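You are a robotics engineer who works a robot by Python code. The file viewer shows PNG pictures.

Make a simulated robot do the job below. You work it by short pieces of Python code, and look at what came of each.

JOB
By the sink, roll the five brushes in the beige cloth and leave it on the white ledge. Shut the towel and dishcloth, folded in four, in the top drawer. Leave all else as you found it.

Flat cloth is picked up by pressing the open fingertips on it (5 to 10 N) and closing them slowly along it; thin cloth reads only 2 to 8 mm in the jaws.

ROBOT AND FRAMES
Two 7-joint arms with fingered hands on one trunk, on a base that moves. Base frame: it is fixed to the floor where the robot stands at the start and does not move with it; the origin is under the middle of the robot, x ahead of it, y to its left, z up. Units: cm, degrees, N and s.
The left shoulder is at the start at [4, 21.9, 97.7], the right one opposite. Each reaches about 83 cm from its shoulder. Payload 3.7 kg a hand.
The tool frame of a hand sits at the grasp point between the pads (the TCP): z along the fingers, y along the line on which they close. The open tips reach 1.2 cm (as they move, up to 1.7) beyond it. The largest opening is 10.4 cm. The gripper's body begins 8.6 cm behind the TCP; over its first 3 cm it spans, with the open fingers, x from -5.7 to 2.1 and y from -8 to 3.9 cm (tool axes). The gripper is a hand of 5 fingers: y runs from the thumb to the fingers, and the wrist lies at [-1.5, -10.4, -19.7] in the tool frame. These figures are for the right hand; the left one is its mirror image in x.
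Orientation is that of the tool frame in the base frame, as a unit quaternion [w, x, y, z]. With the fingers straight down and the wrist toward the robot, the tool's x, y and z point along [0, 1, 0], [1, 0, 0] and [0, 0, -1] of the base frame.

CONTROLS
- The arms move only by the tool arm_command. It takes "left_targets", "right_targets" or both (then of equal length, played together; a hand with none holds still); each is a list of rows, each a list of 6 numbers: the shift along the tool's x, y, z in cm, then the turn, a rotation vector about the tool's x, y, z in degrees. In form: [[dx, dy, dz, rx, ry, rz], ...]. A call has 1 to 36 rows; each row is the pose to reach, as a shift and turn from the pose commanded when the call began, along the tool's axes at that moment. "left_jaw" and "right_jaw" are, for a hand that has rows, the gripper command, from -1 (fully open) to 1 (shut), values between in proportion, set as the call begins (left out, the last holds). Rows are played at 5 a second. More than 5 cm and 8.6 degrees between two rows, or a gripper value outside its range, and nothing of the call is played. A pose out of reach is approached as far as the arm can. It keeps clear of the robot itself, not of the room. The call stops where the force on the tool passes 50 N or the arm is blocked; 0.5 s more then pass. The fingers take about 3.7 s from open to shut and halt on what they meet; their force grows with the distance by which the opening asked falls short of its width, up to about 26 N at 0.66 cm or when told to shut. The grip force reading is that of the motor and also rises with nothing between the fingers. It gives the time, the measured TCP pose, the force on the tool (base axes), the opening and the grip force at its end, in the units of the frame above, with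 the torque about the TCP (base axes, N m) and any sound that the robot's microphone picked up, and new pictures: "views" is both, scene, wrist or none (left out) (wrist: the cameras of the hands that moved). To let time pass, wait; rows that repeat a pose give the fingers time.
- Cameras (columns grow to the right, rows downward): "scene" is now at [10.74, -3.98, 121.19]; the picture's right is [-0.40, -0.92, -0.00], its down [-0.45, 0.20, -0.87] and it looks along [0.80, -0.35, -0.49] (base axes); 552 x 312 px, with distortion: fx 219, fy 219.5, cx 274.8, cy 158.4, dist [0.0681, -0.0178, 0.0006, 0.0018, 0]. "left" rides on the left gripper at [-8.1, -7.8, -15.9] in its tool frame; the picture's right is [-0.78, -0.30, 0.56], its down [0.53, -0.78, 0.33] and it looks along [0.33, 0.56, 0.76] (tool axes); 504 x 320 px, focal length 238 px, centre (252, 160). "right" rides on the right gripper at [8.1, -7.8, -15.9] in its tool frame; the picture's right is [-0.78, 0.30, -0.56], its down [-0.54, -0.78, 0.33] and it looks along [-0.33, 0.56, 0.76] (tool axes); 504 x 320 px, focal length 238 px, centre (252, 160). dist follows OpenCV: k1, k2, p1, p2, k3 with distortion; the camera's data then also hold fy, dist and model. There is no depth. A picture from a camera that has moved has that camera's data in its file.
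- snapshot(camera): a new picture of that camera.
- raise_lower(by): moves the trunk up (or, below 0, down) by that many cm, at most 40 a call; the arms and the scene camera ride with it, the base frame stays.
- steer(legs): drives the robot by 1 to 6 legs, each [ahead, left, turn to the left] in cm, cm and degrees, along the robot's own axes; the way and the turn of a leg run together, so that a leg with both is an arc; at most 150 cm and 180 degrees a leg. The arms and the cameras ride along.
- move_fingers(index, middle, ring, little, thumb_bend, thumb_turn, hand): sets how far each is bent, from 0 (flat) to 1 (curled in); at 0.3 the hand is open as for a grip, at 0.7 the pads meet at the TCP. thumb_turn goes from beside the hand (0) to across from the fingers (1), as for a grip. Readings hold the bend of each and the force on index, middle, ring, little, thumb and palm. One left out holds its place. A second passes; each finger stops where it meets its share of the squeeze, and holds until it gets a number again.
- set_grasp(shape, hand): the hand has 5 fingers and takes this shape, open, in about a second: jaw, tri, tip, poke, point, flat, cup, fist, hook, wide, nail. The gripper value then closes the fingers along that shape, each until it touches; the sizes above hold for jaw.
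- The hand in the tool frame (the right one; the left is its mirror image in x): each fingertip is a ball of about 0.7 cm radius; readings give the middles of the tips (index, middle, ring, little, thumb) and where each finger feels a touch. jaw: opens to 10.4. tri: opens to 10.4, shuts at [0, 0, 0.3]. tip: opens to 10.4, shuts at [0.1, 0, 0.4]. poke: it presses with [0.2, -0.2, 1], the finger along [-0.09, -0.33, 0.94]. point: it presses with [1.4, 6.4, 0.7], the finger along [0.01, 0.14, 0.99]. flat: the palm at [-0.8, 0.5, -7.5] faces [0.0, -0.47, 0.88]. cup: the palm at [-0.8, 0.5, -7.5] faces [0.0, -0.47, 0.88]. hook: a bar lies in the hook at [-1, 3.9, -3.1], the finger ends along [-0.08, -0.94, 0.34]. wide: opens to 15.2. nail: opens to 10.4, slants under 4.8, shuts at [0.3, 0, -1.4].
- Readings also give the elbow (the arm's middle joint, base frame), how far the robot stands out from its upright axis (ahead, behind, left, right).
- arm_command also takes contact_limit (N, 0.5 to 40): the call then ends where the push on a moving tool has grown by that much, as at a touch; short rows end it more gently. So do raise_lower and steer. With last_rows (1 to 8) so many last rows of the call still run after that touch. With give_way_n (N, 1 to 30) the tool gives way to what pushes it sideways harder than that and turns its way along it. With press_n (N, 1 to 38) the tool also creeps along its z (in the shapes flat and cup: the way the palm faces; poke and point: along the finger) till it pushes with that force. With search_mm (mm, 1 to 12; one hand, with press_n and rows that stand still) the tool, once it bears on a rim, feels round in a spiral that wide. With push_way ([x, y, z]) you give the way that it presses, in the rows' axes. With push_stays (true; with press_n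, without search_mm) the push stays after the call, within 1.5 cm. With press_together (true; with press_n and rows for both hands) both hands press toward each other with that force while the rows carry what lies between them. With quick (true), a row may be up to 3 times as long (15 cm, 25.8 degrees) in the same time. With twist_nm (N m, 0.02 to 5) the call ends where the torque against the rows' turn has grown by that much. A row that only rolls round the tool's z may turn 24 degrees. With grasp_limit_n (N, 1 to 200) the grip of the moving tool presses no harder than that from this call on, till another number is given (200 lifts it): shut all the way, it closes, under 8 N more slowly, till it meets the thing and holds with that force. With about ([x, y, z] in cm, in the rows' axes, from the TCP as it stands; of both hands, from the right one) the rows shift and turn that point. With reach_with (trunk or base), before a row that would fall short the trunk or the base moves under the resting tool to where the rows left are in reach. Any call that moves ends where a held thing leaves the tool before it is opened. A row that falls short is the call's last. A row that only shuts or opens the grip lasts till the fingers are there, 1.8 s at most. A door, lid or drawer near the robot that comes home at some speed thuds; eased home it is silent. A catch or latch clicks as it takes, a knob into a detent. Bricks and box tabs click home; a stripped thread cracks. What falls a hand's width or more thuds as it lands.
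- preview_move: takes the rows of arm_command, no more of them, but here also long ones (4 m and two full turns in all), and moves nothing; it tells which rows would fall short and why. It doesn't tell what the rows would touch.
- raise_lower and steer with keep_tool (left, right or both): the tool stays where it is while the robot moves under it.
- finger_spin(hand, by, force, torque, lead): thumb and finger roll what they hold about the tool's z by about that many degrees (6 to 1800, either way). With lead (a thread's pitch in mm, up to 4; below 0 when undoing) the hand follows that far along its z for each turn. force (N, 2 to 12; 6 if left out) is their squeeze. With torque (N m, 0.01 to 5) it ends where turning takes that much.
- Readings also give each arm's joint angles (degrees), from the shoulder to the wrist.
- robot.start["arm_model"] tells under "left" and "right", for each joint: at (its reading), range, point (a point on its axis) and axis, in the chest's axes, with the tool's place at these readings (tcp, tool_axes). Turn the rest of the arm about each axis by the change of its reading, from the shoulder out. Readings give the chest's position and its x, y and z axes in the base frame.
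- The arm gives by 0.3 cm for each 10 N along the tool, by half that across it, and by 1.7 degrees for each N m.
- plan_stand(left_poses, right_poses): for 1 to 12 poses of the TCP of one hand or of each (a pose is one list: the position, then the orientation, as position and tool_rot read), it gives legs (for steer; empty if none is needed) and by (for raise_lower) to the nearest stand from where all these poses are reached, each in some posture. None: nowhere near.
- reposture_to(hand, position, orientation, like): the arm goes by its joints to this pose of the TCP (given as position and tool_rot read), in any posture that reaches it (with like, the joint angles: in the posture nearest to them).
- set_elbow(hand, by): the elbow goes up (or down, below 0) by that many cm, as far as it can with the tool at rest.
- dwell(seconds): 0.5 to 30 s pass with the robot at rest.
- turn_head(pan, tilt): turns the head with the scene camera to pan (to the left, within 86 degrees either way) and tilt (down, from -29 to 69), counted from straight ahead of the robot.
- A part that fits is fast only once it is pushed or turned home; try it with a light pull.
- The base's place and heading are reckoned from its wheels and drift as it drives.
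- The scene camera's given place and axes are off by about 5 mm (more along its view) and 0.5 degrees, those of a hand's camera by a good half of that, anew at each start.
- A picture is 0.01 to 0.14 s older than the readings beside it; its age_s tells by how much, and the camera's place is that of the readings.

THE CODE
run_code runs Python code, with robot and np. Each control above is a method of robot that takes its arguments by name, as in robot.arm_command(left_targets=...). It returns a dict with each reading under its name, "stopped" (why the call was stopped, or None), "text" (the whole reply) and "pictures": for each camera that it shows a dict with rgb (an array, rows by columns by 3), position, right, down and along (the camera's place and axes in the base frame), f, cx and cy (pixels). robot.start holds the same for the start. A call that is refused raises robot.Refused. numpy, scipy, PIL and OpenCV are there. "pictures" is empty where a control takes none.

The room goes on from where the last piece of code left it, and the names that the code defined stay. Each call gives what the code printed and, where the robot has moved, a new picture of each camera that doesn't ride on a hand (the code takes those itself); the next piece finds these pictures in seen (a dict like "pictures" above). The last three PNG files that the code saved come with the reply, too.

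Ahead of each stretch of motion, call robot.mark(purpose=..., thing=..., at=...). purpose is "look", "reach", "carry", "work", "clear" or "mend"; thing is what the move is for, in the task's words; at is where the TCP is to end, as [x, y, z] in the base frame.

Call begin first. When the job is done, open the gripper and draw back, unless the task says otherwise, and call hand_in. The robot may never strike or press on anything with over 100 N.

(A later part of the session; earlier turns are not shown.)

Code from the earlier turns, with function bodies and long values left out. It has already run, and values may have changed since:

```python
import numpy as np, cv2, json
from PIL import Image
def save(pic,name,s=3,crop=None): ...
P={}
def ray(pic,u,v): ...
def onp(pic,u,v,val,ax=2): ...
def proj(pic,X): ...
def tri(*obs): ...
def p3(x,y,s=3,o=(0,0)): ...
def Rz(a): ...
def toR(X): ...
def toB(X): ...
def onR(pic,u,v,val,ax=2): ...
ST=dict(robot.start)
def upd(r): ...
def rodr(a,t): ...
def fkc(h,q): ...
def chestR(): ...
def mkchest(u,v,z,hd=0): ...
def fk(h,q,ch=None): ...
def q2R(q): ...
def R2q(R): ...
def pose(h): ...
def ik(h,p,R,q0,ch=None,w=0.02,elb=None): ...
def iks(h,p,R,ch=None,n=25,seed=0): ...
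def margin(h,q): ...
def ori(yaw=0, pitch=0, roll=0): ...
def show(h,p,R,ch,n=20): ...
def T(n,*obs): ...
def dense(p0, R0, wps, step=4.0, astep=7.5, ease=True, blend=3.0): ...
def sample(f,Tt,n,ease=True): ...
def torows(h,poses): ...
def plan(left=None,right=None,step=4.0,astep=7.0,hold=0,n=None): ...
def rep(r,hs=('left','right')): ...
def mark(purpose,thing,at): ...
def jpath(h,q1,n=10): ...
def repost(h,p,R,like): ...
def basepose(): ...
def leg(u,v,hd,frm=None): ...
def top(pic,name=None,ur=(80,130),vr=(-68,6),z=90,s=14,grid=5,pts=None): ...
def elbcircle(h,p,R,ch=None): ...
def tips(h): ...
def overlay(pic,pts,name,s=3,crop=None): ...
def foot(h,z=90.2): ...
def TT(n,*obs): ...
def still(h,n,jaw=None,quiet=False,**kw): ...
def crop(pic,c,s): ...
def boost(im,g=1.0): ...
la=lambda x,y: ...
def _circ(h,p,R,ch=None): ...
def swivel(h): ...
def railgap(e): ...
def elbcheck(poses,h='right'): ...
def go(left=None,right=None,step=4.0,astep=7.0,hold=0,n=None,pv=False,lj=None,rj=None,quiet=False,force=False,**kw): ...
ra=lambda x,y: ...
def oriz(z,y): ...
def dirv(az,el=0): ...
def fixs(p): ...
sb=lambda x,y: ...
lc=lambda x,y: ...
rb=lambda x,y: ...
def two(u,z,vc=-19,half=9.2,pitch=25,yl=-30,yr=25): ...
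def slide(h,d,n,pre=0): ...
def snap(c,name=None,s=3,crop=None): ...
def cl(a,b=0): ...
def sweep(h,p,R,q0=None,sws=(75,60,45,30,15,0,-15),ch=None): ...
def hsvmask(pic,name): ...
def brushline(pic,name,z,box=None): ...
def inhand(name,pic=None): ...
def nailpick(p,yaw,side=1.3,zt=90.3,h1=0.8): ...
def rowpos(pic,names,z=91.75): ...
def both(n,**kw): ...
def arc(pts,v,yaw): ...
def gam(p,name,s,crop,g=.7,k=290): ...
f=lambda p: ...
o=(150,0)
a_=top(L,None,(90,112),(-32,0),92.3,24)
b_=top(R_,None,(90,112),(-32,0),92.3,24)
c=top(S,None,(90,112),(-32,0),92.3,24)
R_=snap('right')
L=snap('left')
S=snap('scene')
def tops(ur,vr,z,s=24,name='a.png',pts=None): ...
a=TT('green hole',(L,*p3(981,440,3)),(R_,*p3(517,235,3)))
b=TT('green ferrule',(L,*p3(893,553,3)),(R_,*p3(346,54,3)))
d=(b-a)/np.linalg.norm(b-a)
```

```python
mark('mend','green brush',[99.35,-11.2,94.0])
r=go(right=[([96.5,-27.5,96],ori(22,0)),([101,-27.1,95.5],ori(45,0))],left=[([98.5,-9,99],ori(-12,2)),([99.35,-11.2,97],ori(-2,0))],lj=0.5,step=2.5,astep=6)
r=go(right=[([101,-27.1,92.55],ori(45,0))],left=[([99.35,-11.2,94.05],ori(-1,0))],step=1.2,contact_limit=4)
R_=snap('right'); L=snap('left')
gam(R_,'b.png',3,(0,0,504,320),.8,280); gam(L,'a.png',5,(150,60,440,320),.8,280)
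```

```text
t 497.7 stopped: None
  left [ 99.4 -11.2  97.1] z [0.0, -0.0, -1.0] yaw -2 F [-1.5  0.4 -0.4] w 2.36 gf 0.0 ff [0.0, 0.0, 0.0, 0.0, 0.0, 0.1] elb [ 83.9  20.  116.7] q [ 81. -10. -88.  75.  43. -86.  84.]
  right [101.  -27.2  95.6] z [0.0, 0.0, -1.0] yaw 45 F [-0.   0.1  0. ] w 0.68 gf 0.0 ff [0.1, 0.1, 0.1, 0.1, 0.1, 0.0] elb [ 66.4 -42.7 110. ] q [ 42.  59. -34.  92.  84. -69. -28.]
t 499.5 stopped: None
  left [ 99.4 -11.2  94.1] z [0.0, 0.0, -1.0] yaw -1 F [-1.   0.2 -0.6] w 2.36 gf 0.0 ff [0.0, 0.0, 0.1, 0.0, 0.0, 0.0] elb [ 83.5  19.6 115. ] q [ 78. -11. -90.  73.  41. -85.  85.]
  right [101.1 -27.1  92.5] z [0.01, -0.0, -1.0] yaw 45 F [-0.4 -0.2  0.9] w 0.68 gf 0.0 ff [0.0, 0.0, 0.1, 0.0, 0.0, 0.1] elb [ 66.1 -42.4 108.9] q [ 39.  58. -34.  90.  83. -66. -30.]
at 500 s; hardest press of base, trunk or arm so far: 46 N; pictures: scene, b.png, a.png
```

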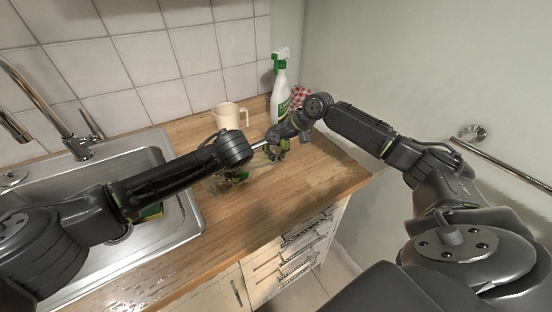

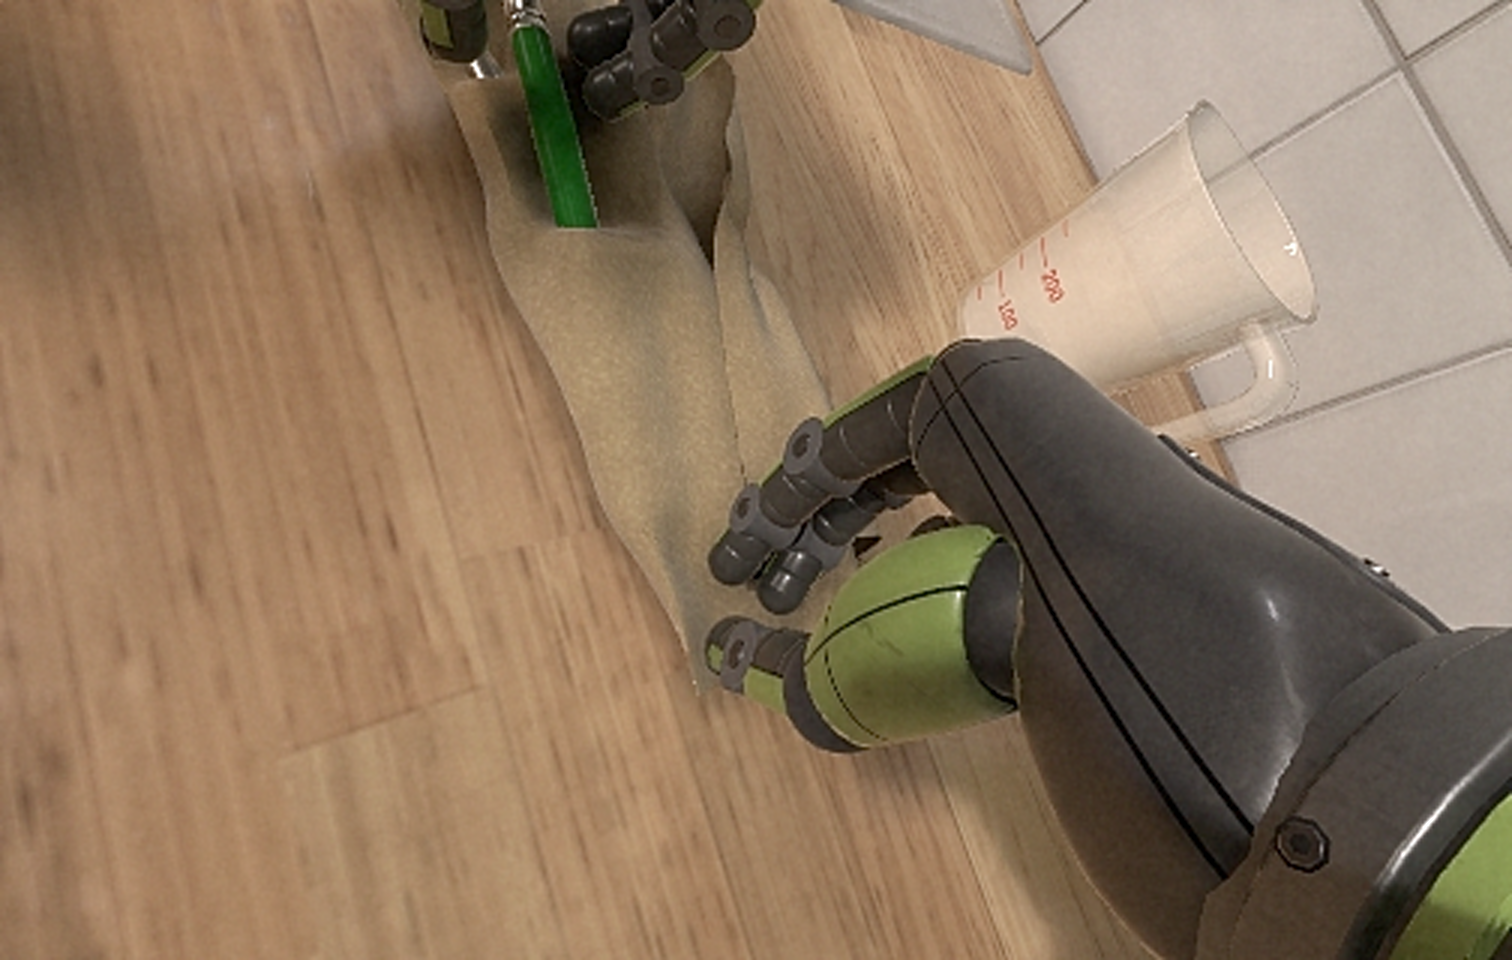

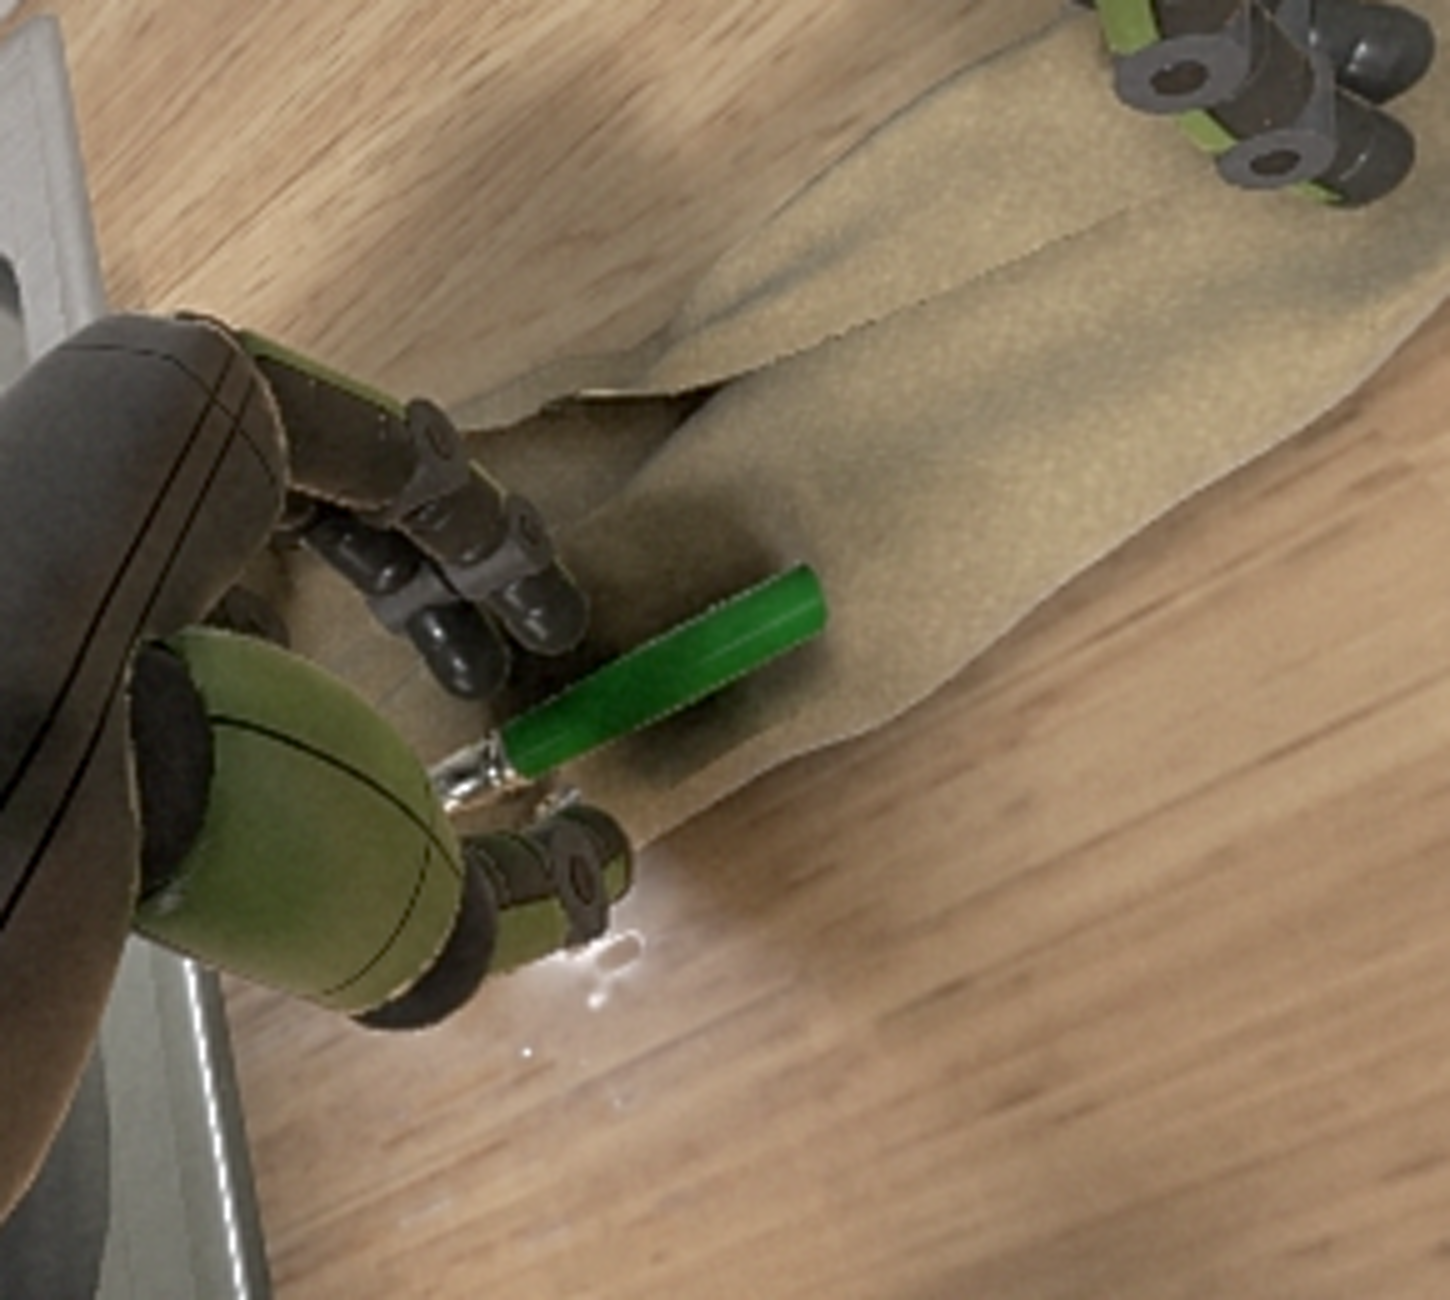

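```python
r=still('left',6,jaw=1,grasp_limit_n=8)
print(tips('left'),ST['left_touch'])
r=still('right',4,press_n=5)
pl,Rl=pose('left'); pr,Rr=pose('right')
d=np.array([-6,-3,0.])
r=upd(robot.arm_command(left_targets=slide('left',d,6),right_targets=slide('right',d,6))); rep(r)
R_=snap('right'); L=snap('left'); S=snap('scene')
gam(R_,'b.png',3,(0,0,504,320),.8,280); gam(L,'a.png',5,(150,60,440,320),.8,280)
```

```text
t 502.5 stopped: None
  left [ 99.4 -11.2  94.1] z [0.0, 0.0, -1.0] yaw -1 F [-1.1  0.4  0.2] w 0.0 gf 4.8 ff [0.0, 0.0, 0.1, 0.0, 0.0, 0.1] elb [ 83.5  19.6 115.1] q [ 78. -11. -90.  73.  41. -85.  85.]
[[ 99.7 -12.   93.8]
 [ 99.9 -10.3  93.8]
 [ 98.9  -8.6 100.3]
 [ 98.7  -7.4 100.9]
 [ 98.8 -11.2  94. ]] [None, [0.43, -0.05, 1.22], None, None, None]
t 503.6 stopped: None
  right [101.  -27.1  92.2] z [0.01, 0.0, -1.0] yaw 45 F [ 0.  -0.2  4. ] w 0.6 gf 0.1 ff [0.0, 0.0, 0.0, 0.1, 0.1, 0.0] elb [ 66.1 -42.4 108.8] q [ 39.  58. -34.  90.  83. -65. -30.]
t 505.5 stopped: None
  left [ 93.3 -14.1  94. ] z [0.0, -0.0, -1.0] yaw -1 F [-1.   0.2 -0.8] w 0.0 gf 2.9 ff [0.0, 0.0, 0.0, 0.1, 0.0, 0.0] elb [ 82.6  17.2 114.6] q [ 76. -16. -91.  78.  40. -91.  93.]
  right [ 95.1 -30.1  92.2] z [0.01, 0.0, -1.0] yaw 45 F [0.6 0.1 3.5] w 0.62 gf 0.1 ff [0.1, 0.0, 0.1, 0.0, 0.1, 0.1] elb [ 60.  -45.8 112.2] q [ 26.  71. -29. 100.  91. -58. -32.]
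at 506 s; hardest press of base, trunk or arm so far: 46 N; pictures: scene, b.png, a.png
```

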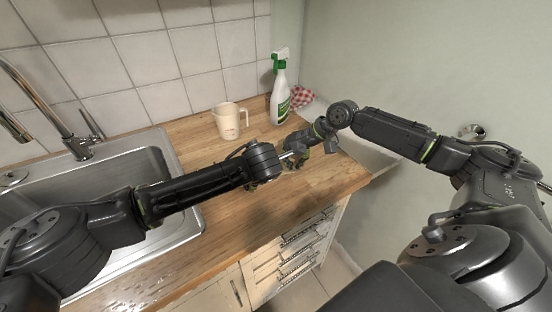

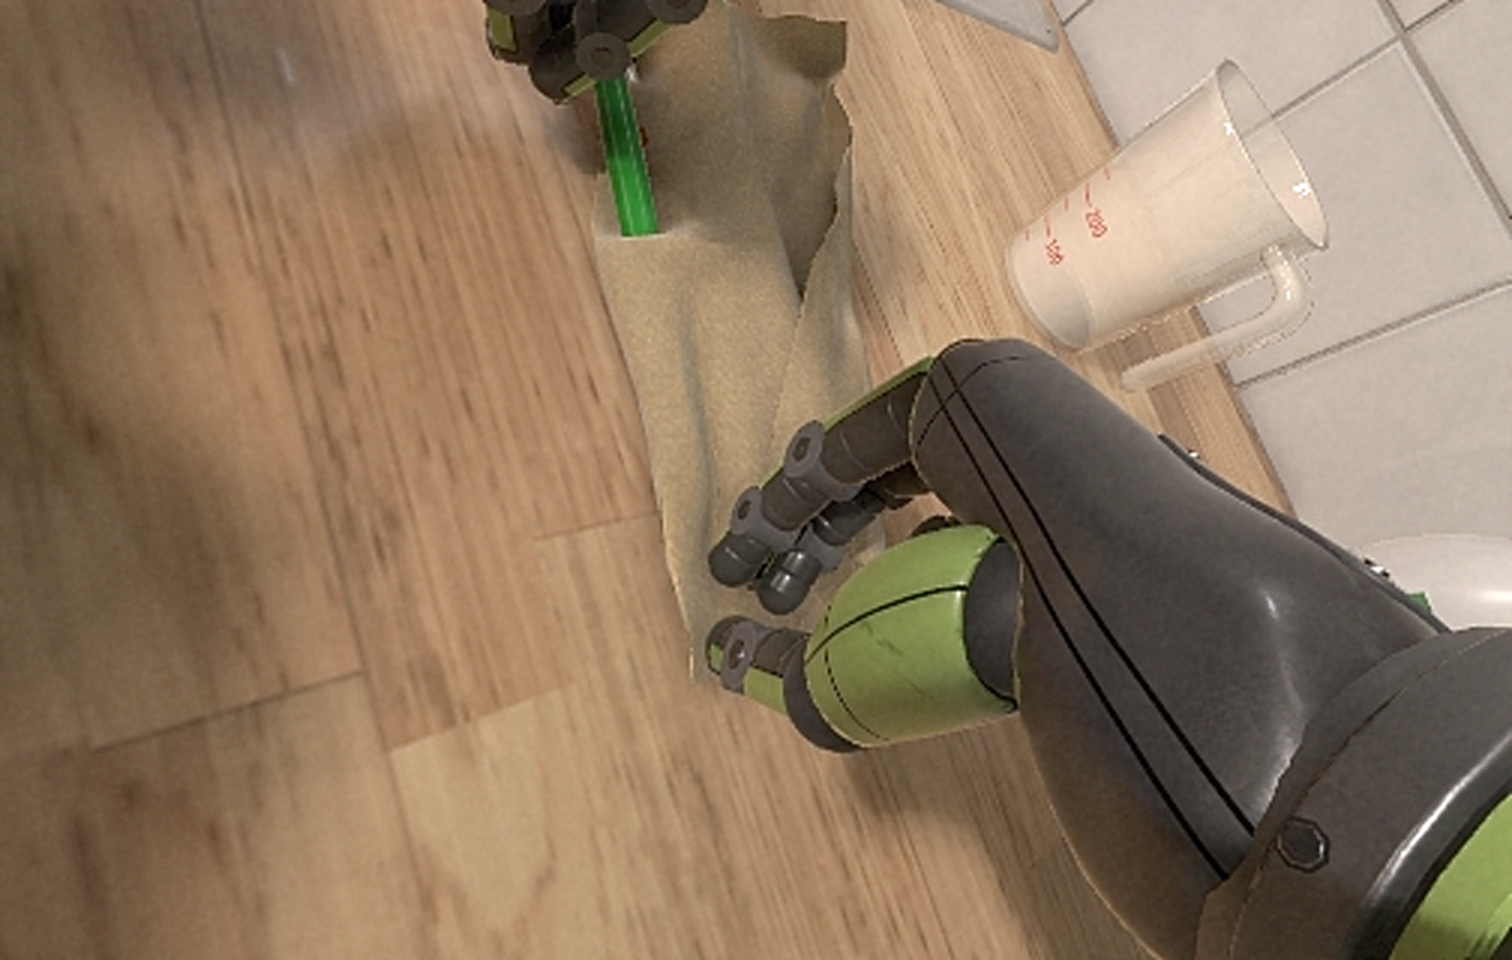

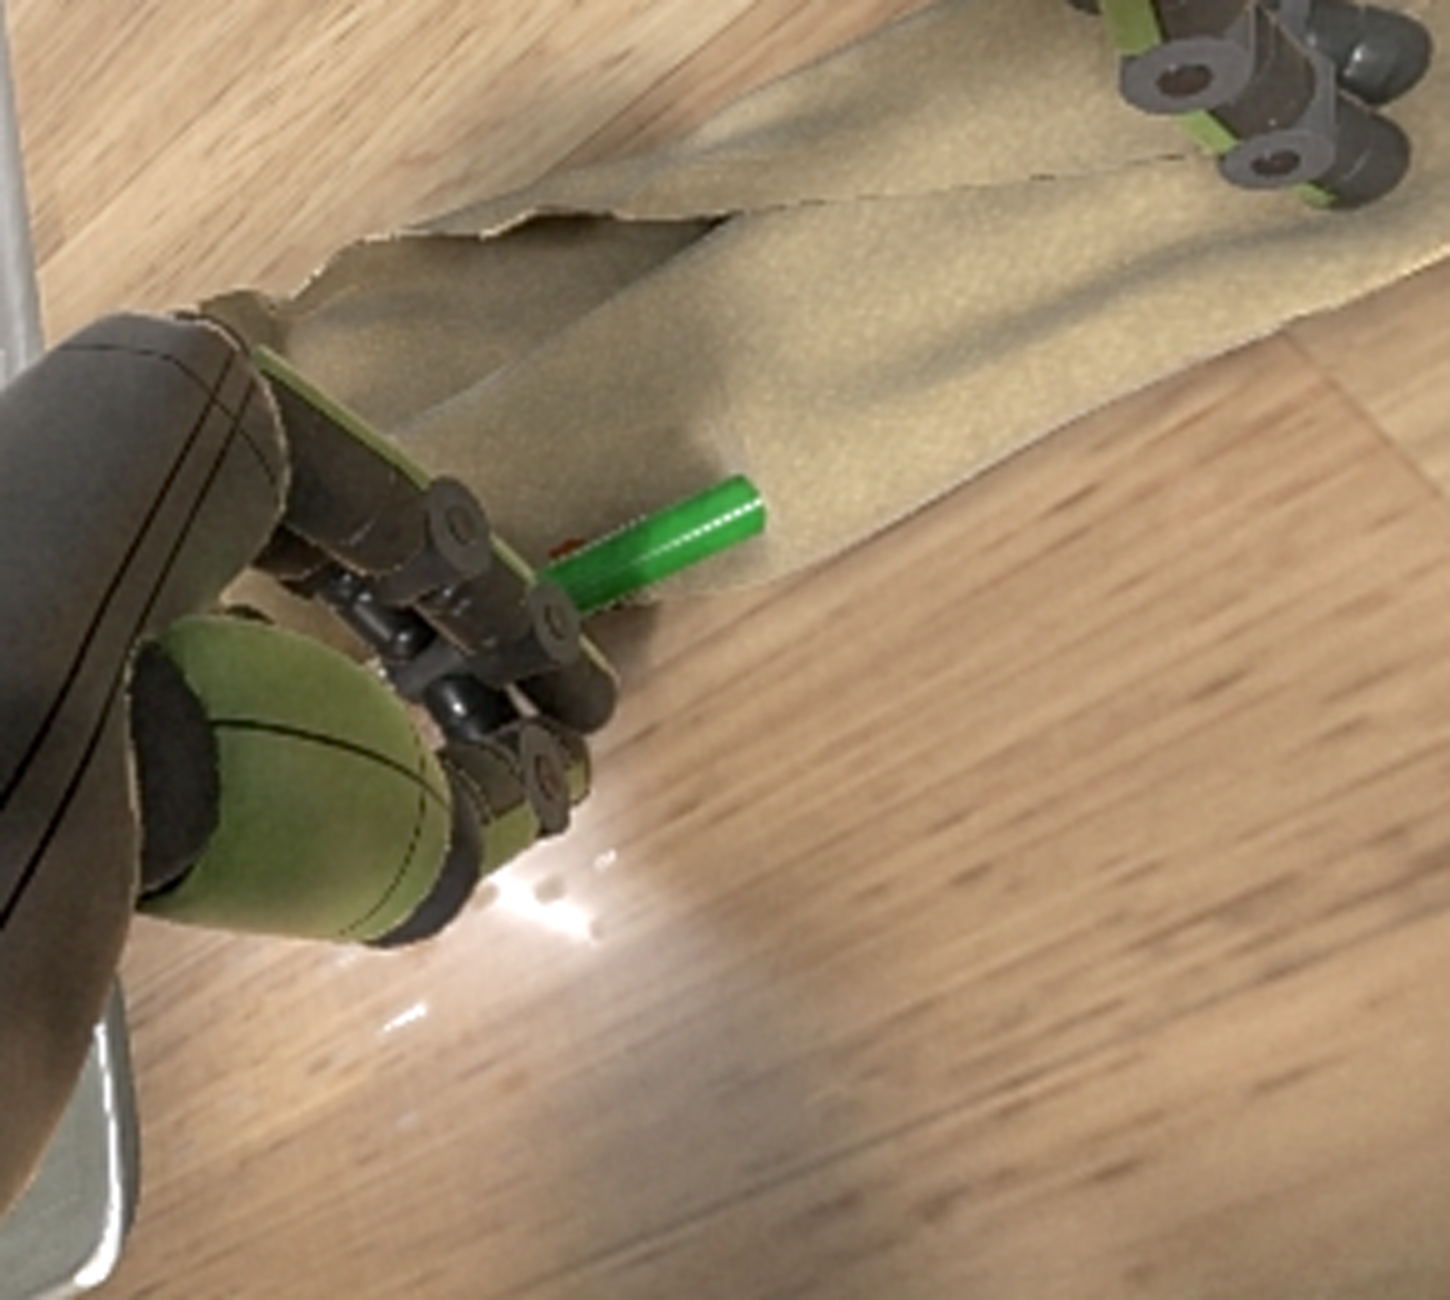

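```python
o=(150,60)
a=TT('green hole',(L,*p3(755,503,5,o)),(R_,*p3(640,235,3)))
# second point: intersect the two image lines' planes
def plane(pic,x1,x2):
    o1,d1=ray(pic,*x1); _,d2=ray(pic,*x2); n=np.cross(d1,d2); return toR(o1),toR(n/np.linalg.norm(n))
oa,na=plane(L,p3(755,503,5,o),p3(565,590,5,o)); ob,nb=plane(R_,p3(640,235,3),p3(612,82,3))
d=np.cross(na,nb); d/=np.linalg.norm(d); d*=np.sign(d[1]); print(d.round(3),a+d*5.3,a+d*10)
print(tips('left'))
gam(S,'c.png',12,(205,135,315,205),.7,290); gam(R_,'b.png',10,(140,0,290,100),.8,280)
```

```text
green hole [ 95.6 -18.7  92.3] [0.21, 0.21]
[0.1 1.  0.1] [ 96.1 -13.5  93. ] [96.6 -8.9 93.6]
[[ 93.7 -15.   93.7]
 [ 93.8 -13.2  93.8]
 [ 92.8 -11.6 100.3]
 [ 92.7 -10.5 101. ]
 [ 92.8 -14.1  93.8]]
at 506 s; hardest press of base, trunk or arm so far: 46 N; pictures: c.png, b.png
```

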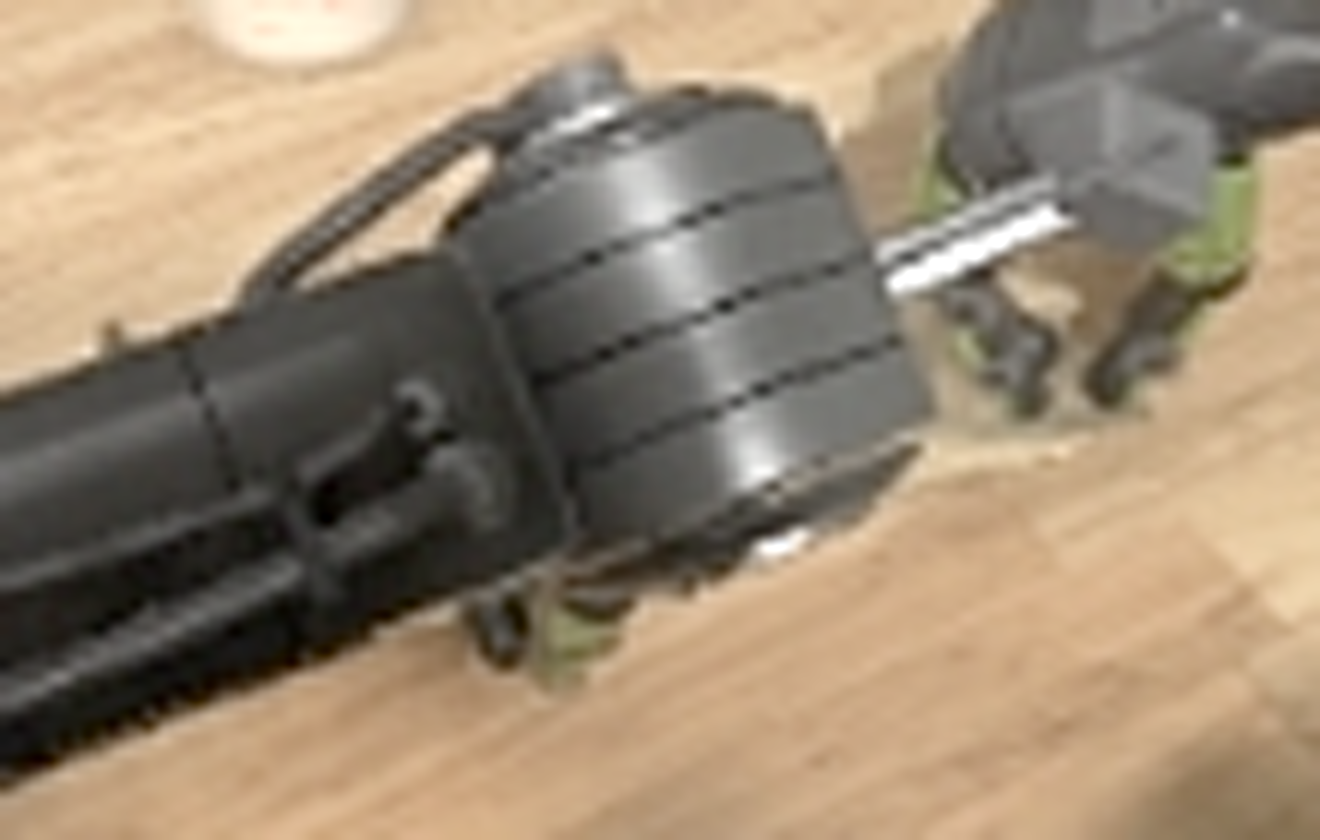

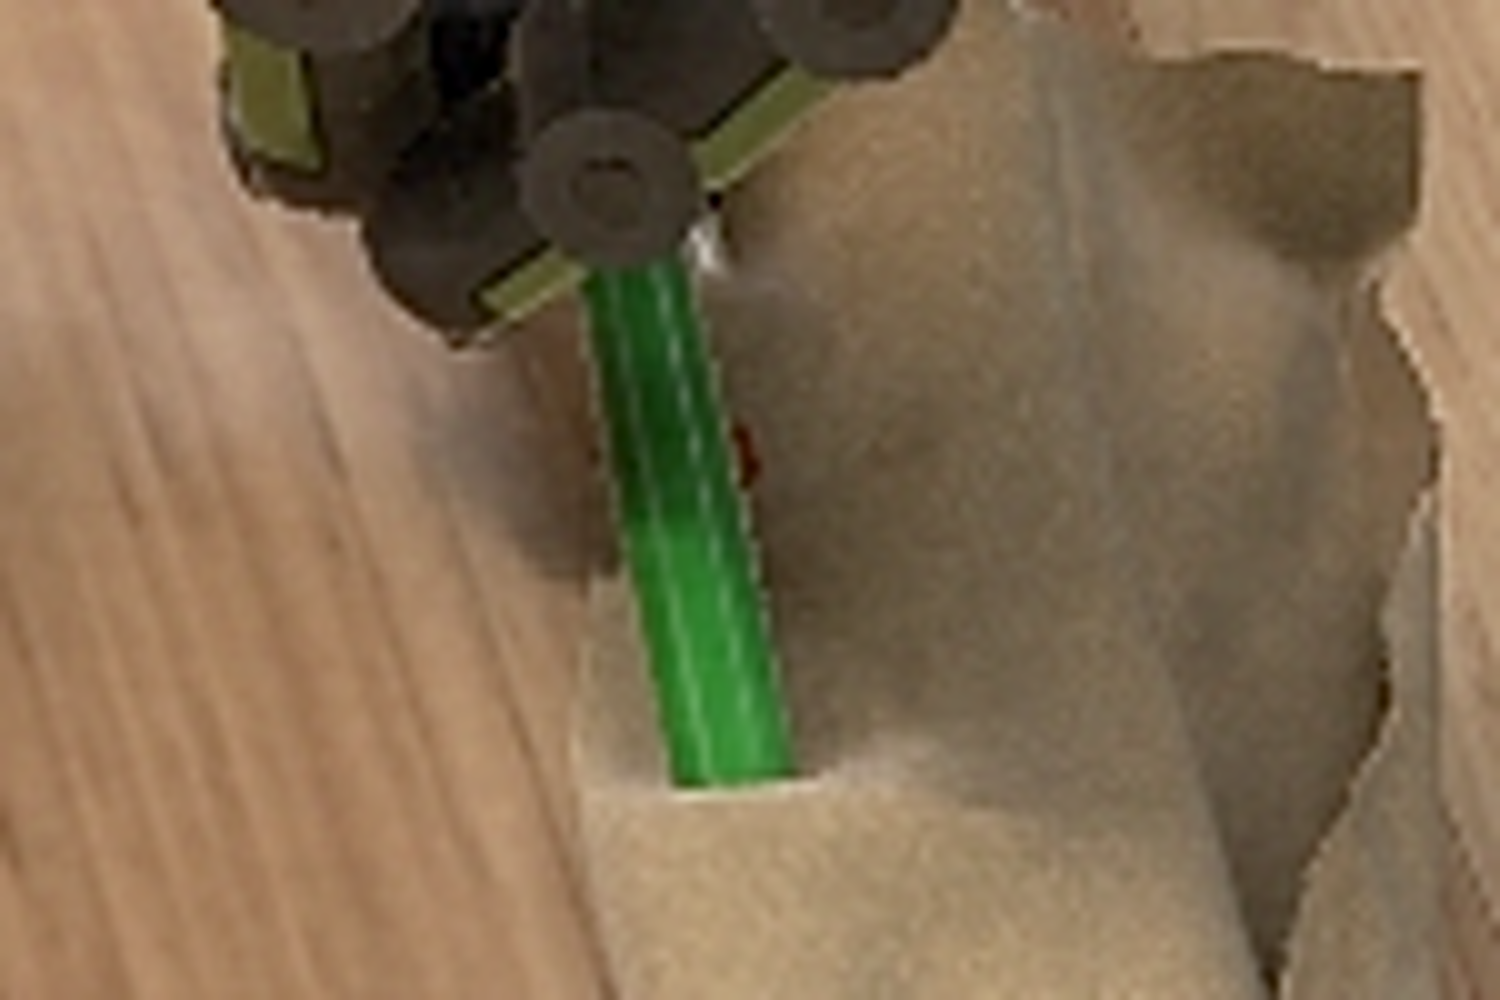

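```python
Image.fromarray(np.hstack([cv2.resize(P[k]['rgb'][100:320,140:400],None,fx=3,fy=3,interpolation=cv2.INTER_CUBIC) for k in ('r33','r34')])).save('a.png')
```

```text
at 506 s; hardest press of base, trunk or arm so far: 46 N; pictures: a.png
```

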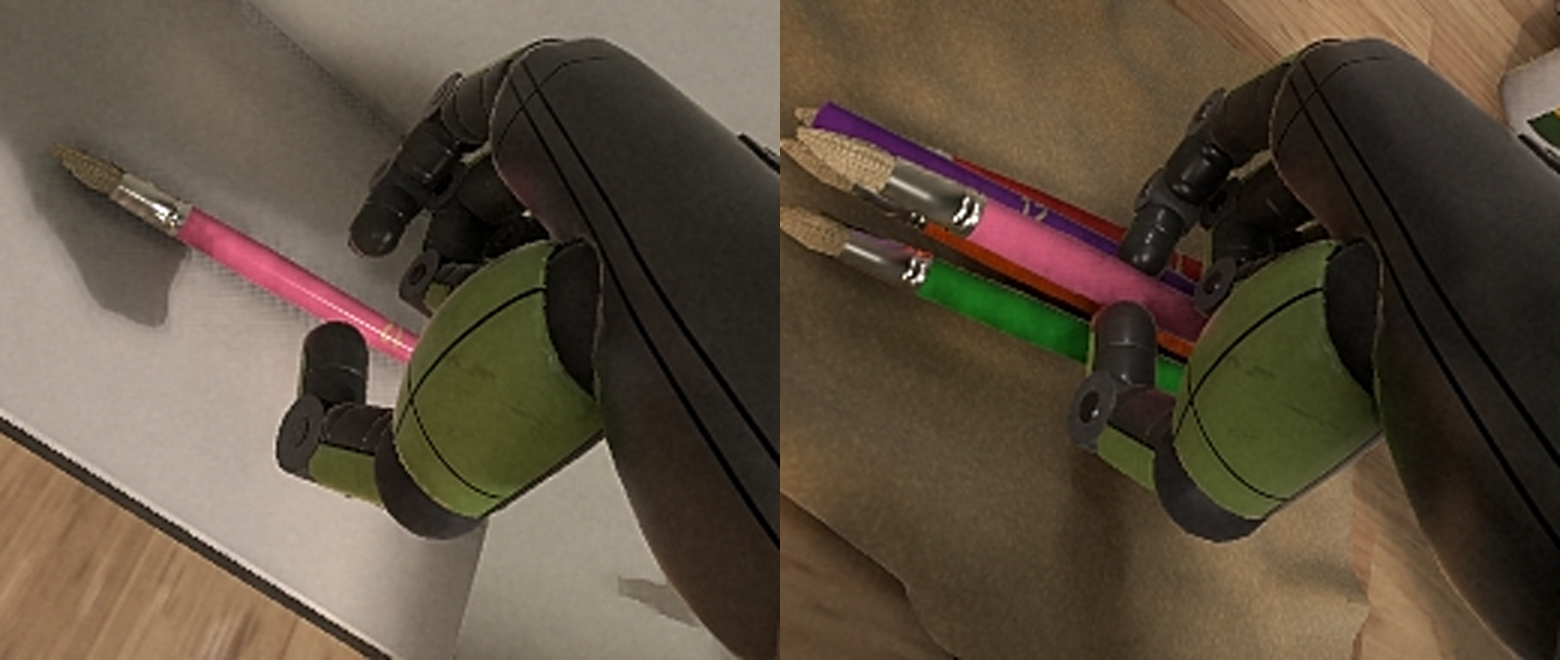

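```python
mark('mend','green brush',[96,-14.5,91.7])
r=go(left=[([93.5,-13.5,98],ori(-3,0))],step=2,quiet=True)
upd(robot.set_grasp(shape='nail',hand='left'))
r=go(left=[([95.2,-13.0,95.0],ori(4,0))],lj=0.52,n=9)
R_=snap('right'); L=snap('left'); P['r83'],P['l83']=R_,L
print(tips('left'),ST['left_fingertips'])
gam(R_,'b.png',6,(100,0,340,200),.8,280); gam(L,'a.png',5,(150,60,440,320),.8,280)
```

```text
t 511.0 stopped: None
  left [ 95.2 -13.   95. ] z [0.0, -0.0, -1.0] yaw 4 F [-1.   0.1 -0.6] w 2.44 gf 0.0 ff [0.0, 0.1, 0.1, 0.1, 0.0, 0.0] elb [ 82.9  17.4 115.2] q [ 77. -15. -90.  76.  40. -93.  94.]
[[ 97.1 -13.2  96.3]
 [ 94.7 -12.2  99.6]
 [ 94.3 -10.5 100.5]
 [ 94.2  -9.5 101.2]
 [ 93.1 -13.4  96.5]] [[-0.29, 1.89, -1.25], [0.81, -0.41, -4.64], [2.53, -0.71, -5.54], [3.58, -0.75, -6.18], [-0.25, -2.07, -1.47]]
at 511 s; hardest press of base, trunk or arm so far: 46 N; pictures: scene, b.png, a.png
```

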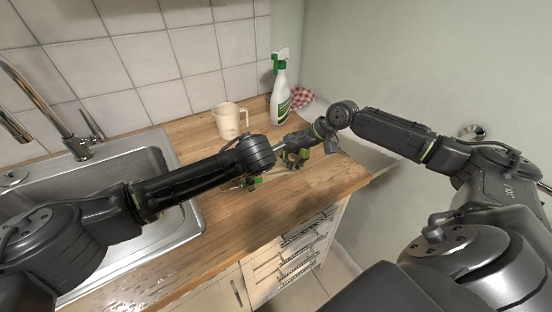

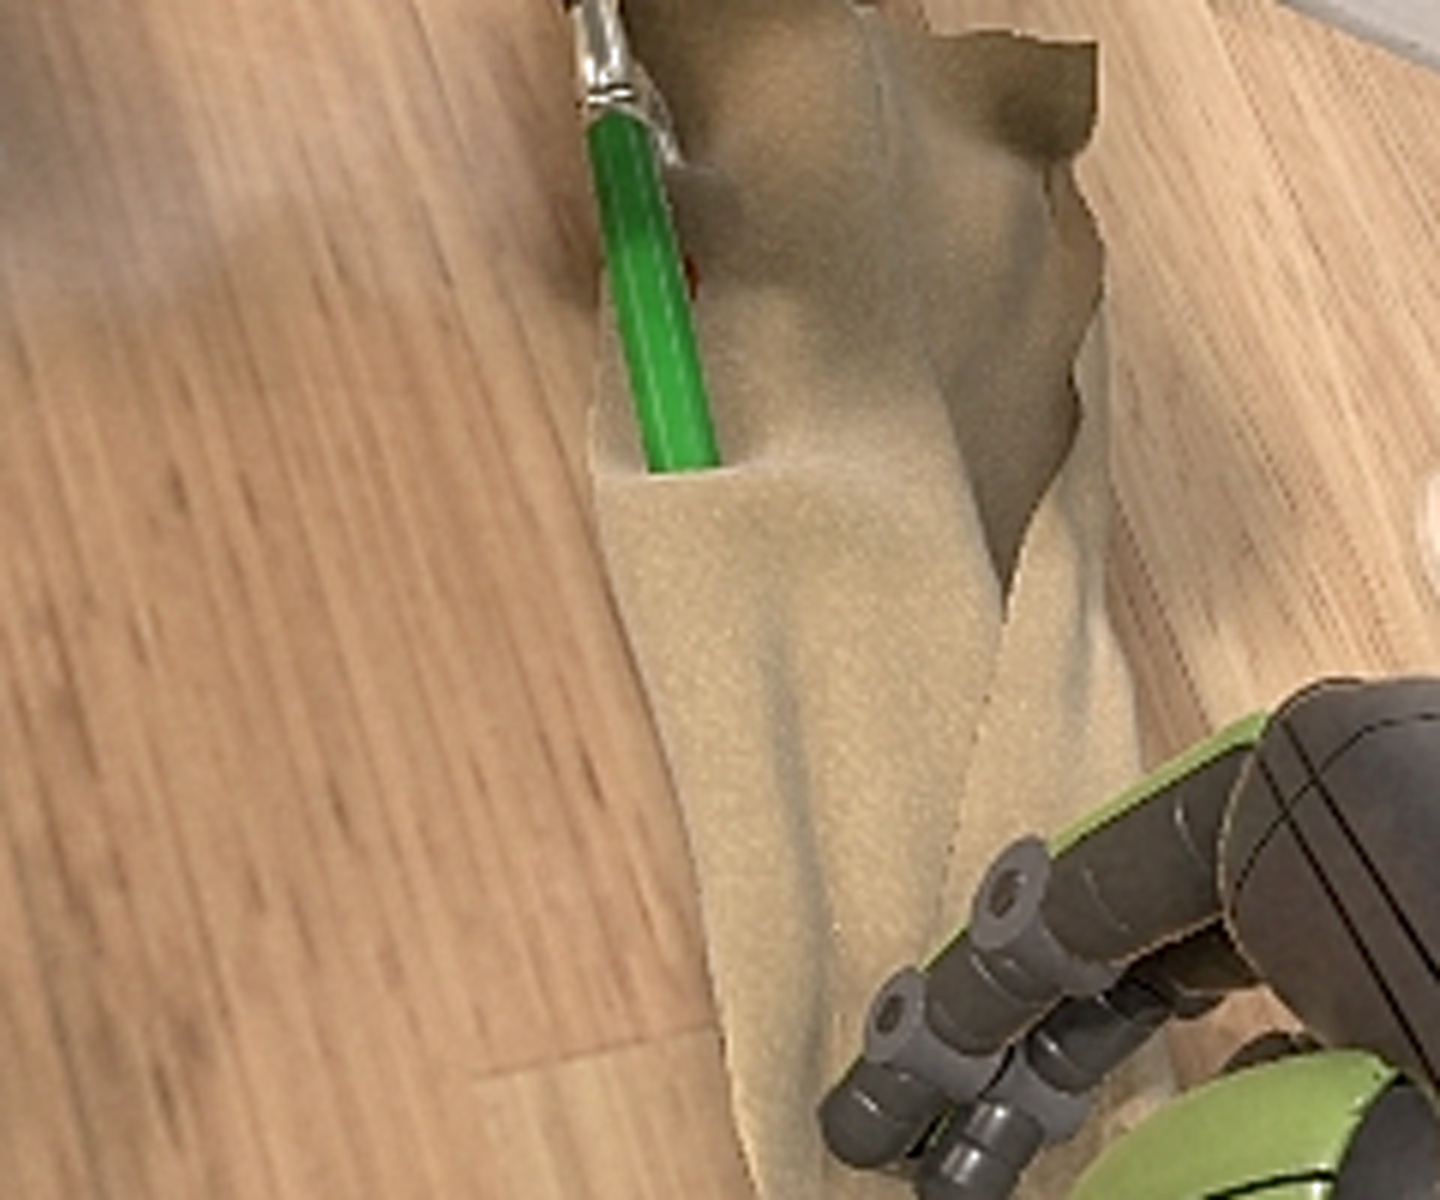

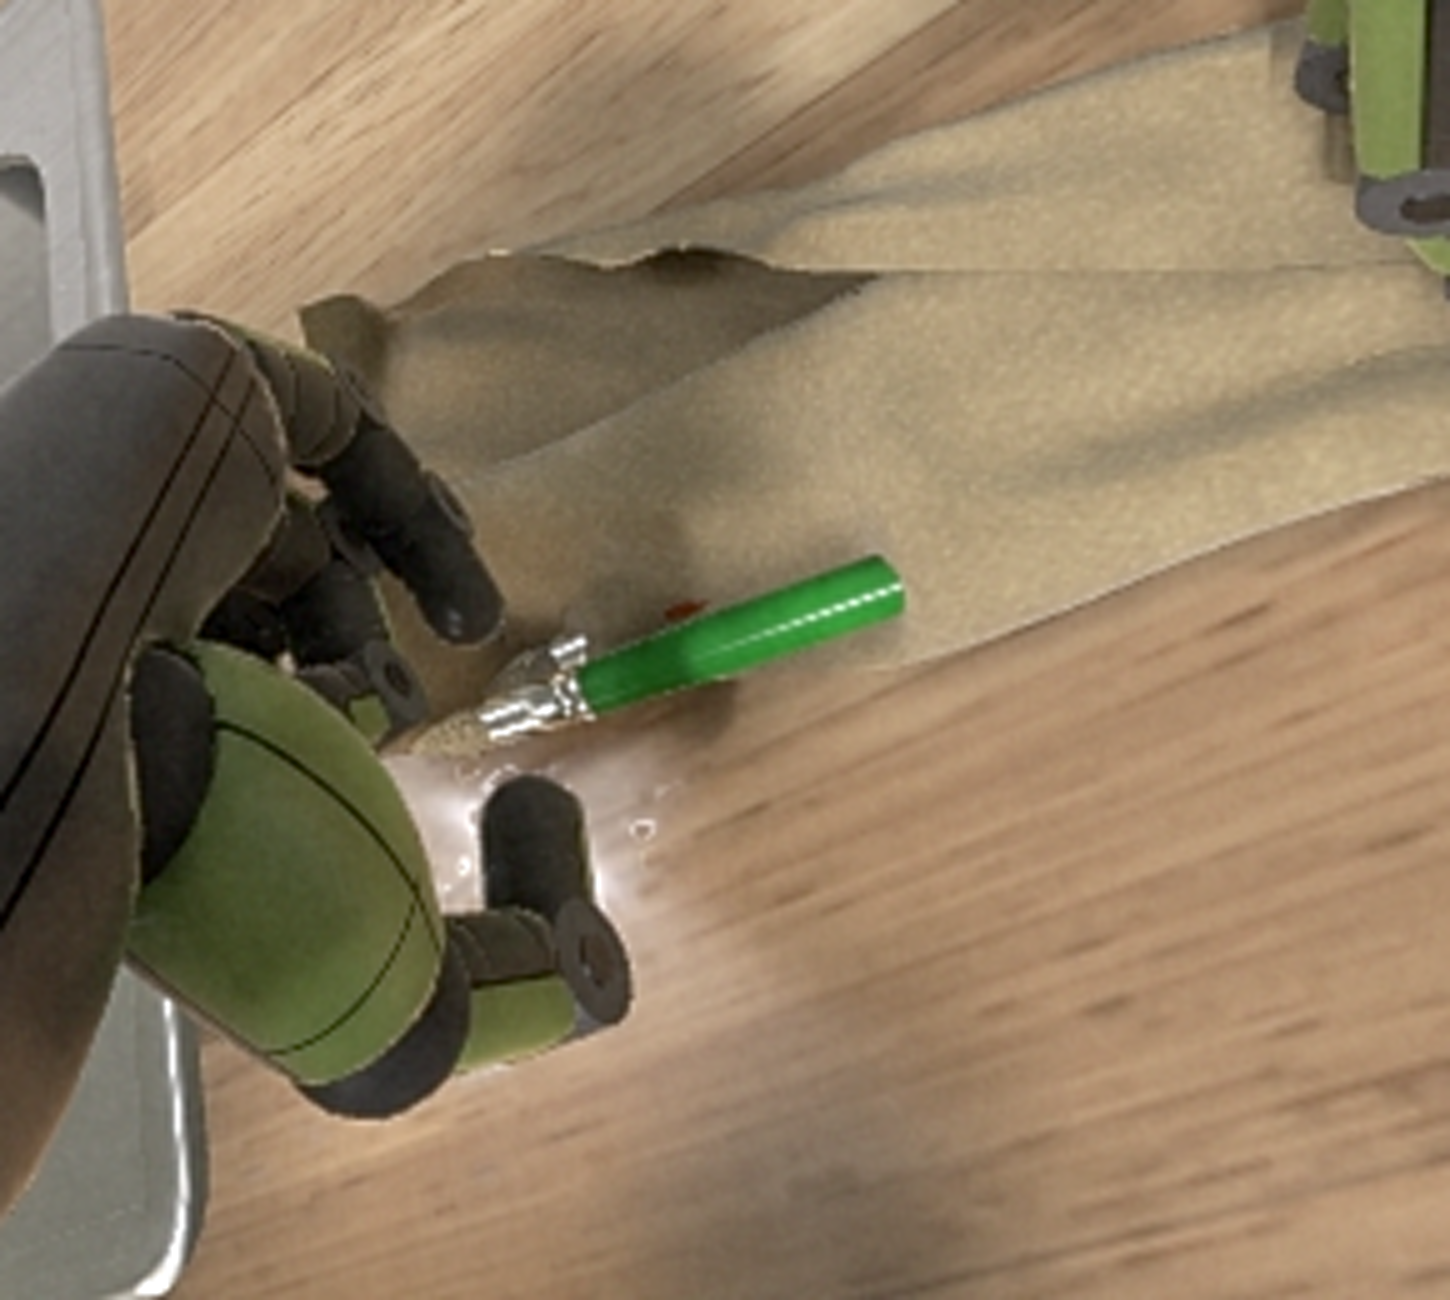

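```python
o=(150,60); oR=(100,0)
b=TT('ferrule',(L,*p3(585,693,5,o)),(R_,*p3(617,122,6,oR)))
oa,na=plane(L,p3(888,582,5,o),p3(590,692,5,o)); ob,nb=plane(R_,p3(685,470,6,oR),p3(617,125,6,oR))
d=np.cross(na,nb); d/=np.linalg.norm(d); d*=np.sign(d[1]); print(d.round(3))
a=TT('hole',(L,*p3(893,580,5,o)),(R_,*p3(685,470,6,oR)))
TT('red spot',(L,*p3(683,610,5,o)),(R_,*p3(692,275,6,oR)))
TT('2 ferrule',(L,*p3(578,648,5,o)),(R_,*p3(672,155,6,oR)))
# apparent width gives the distance
for pic,w,pt in ((L,61/5,b-d*3),): print('dia',w*((toB(pt)-pic['position'])@pic['along'])/pic['f'])
```

```text
ferrule [ 96.  -13.3  93.3] [0.12, 0.12]
[0.  1.  0.2]
hole [ 95.7 -18.8  92.4] [0.11, 0.11]
red spot [ 96.9 -15.4  92.6] [0.16, 0.16]
2 ferrule [ 97.  -13.4  93. ] [0.18, 0.18]
dia 1.0333874786176538
at 511 s; hardest press of base, trunk or arm so far: 46 N; pictures: none, as the robot has not moved
```

```python
r=go(left=[([96.2,-14.6,93.6],ori(1,12)),([96.25,-14.7,91.5],ori(1,12))],step=.9,astep=5,contact_limit=2.5)
print(tips('left'))
r=still('left',5,jaw=1,grasp_limit_n=5)
print(tips('left'),ST['left_touch'])
R_=snap('right'); L=snap('left')
gam(R_,'b.png',6,(100,0,340,200),.8,280); gam(L,'a.png',5,(150,60,440,320),.8,280)
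```

```text
t 513.6 stopped: None
  left [ 96.2 -14.7  91.5] z [0.21, 0.01, -0.98] yaw 1 F [-1.6  0.4 -0.7] w 2.44 gf 0.1 ff [0.1, 0.1, 0.0, 0.0, 0.0, 0.1] elb [ 80.9  16.  110.7] q [ 68. -18. -93.  73.  20. -91.  94.]
[[ 97.8 -14.9  93.1]
 [ 94.8 -13.9  95.9]
 [ 94.3 -12.2  96.7]
 [ 94.1 -11.2  97.4]
 [ 93.9 -15.   92.5]]
t 516.5 stopped: stopped in row 5 (left hand): the held thing left the tool; the commanded pose is now the measured one
  left [ 96.2 -14.7  91.5] z [0.21, 0.01, -0.98] yaw 1 F [-1.7  0.3 -0.4] w 0.0 gf 5.2 ff [0.0, 0.0, 0.0, 0.0, 0.0, 0.0] elb [ 80.9  16.  110.7] q [ 68. -18. -93.  73.  20. -91.  94.]
[[ 96.1 -15.   92.9]
 [ 94.6 -13.9  97. ]
 [ 94.3 -12.3  97.6]
 [ 94.1 -11.1  98.1]
 [ 95.  -15.   92.8]] [None, [0.43, -0.05, 1.22], None, None, None]
at 517 s; hardest press of base, trunk or arm so far: 46 N; pictures: scene, b.png, a.png
```

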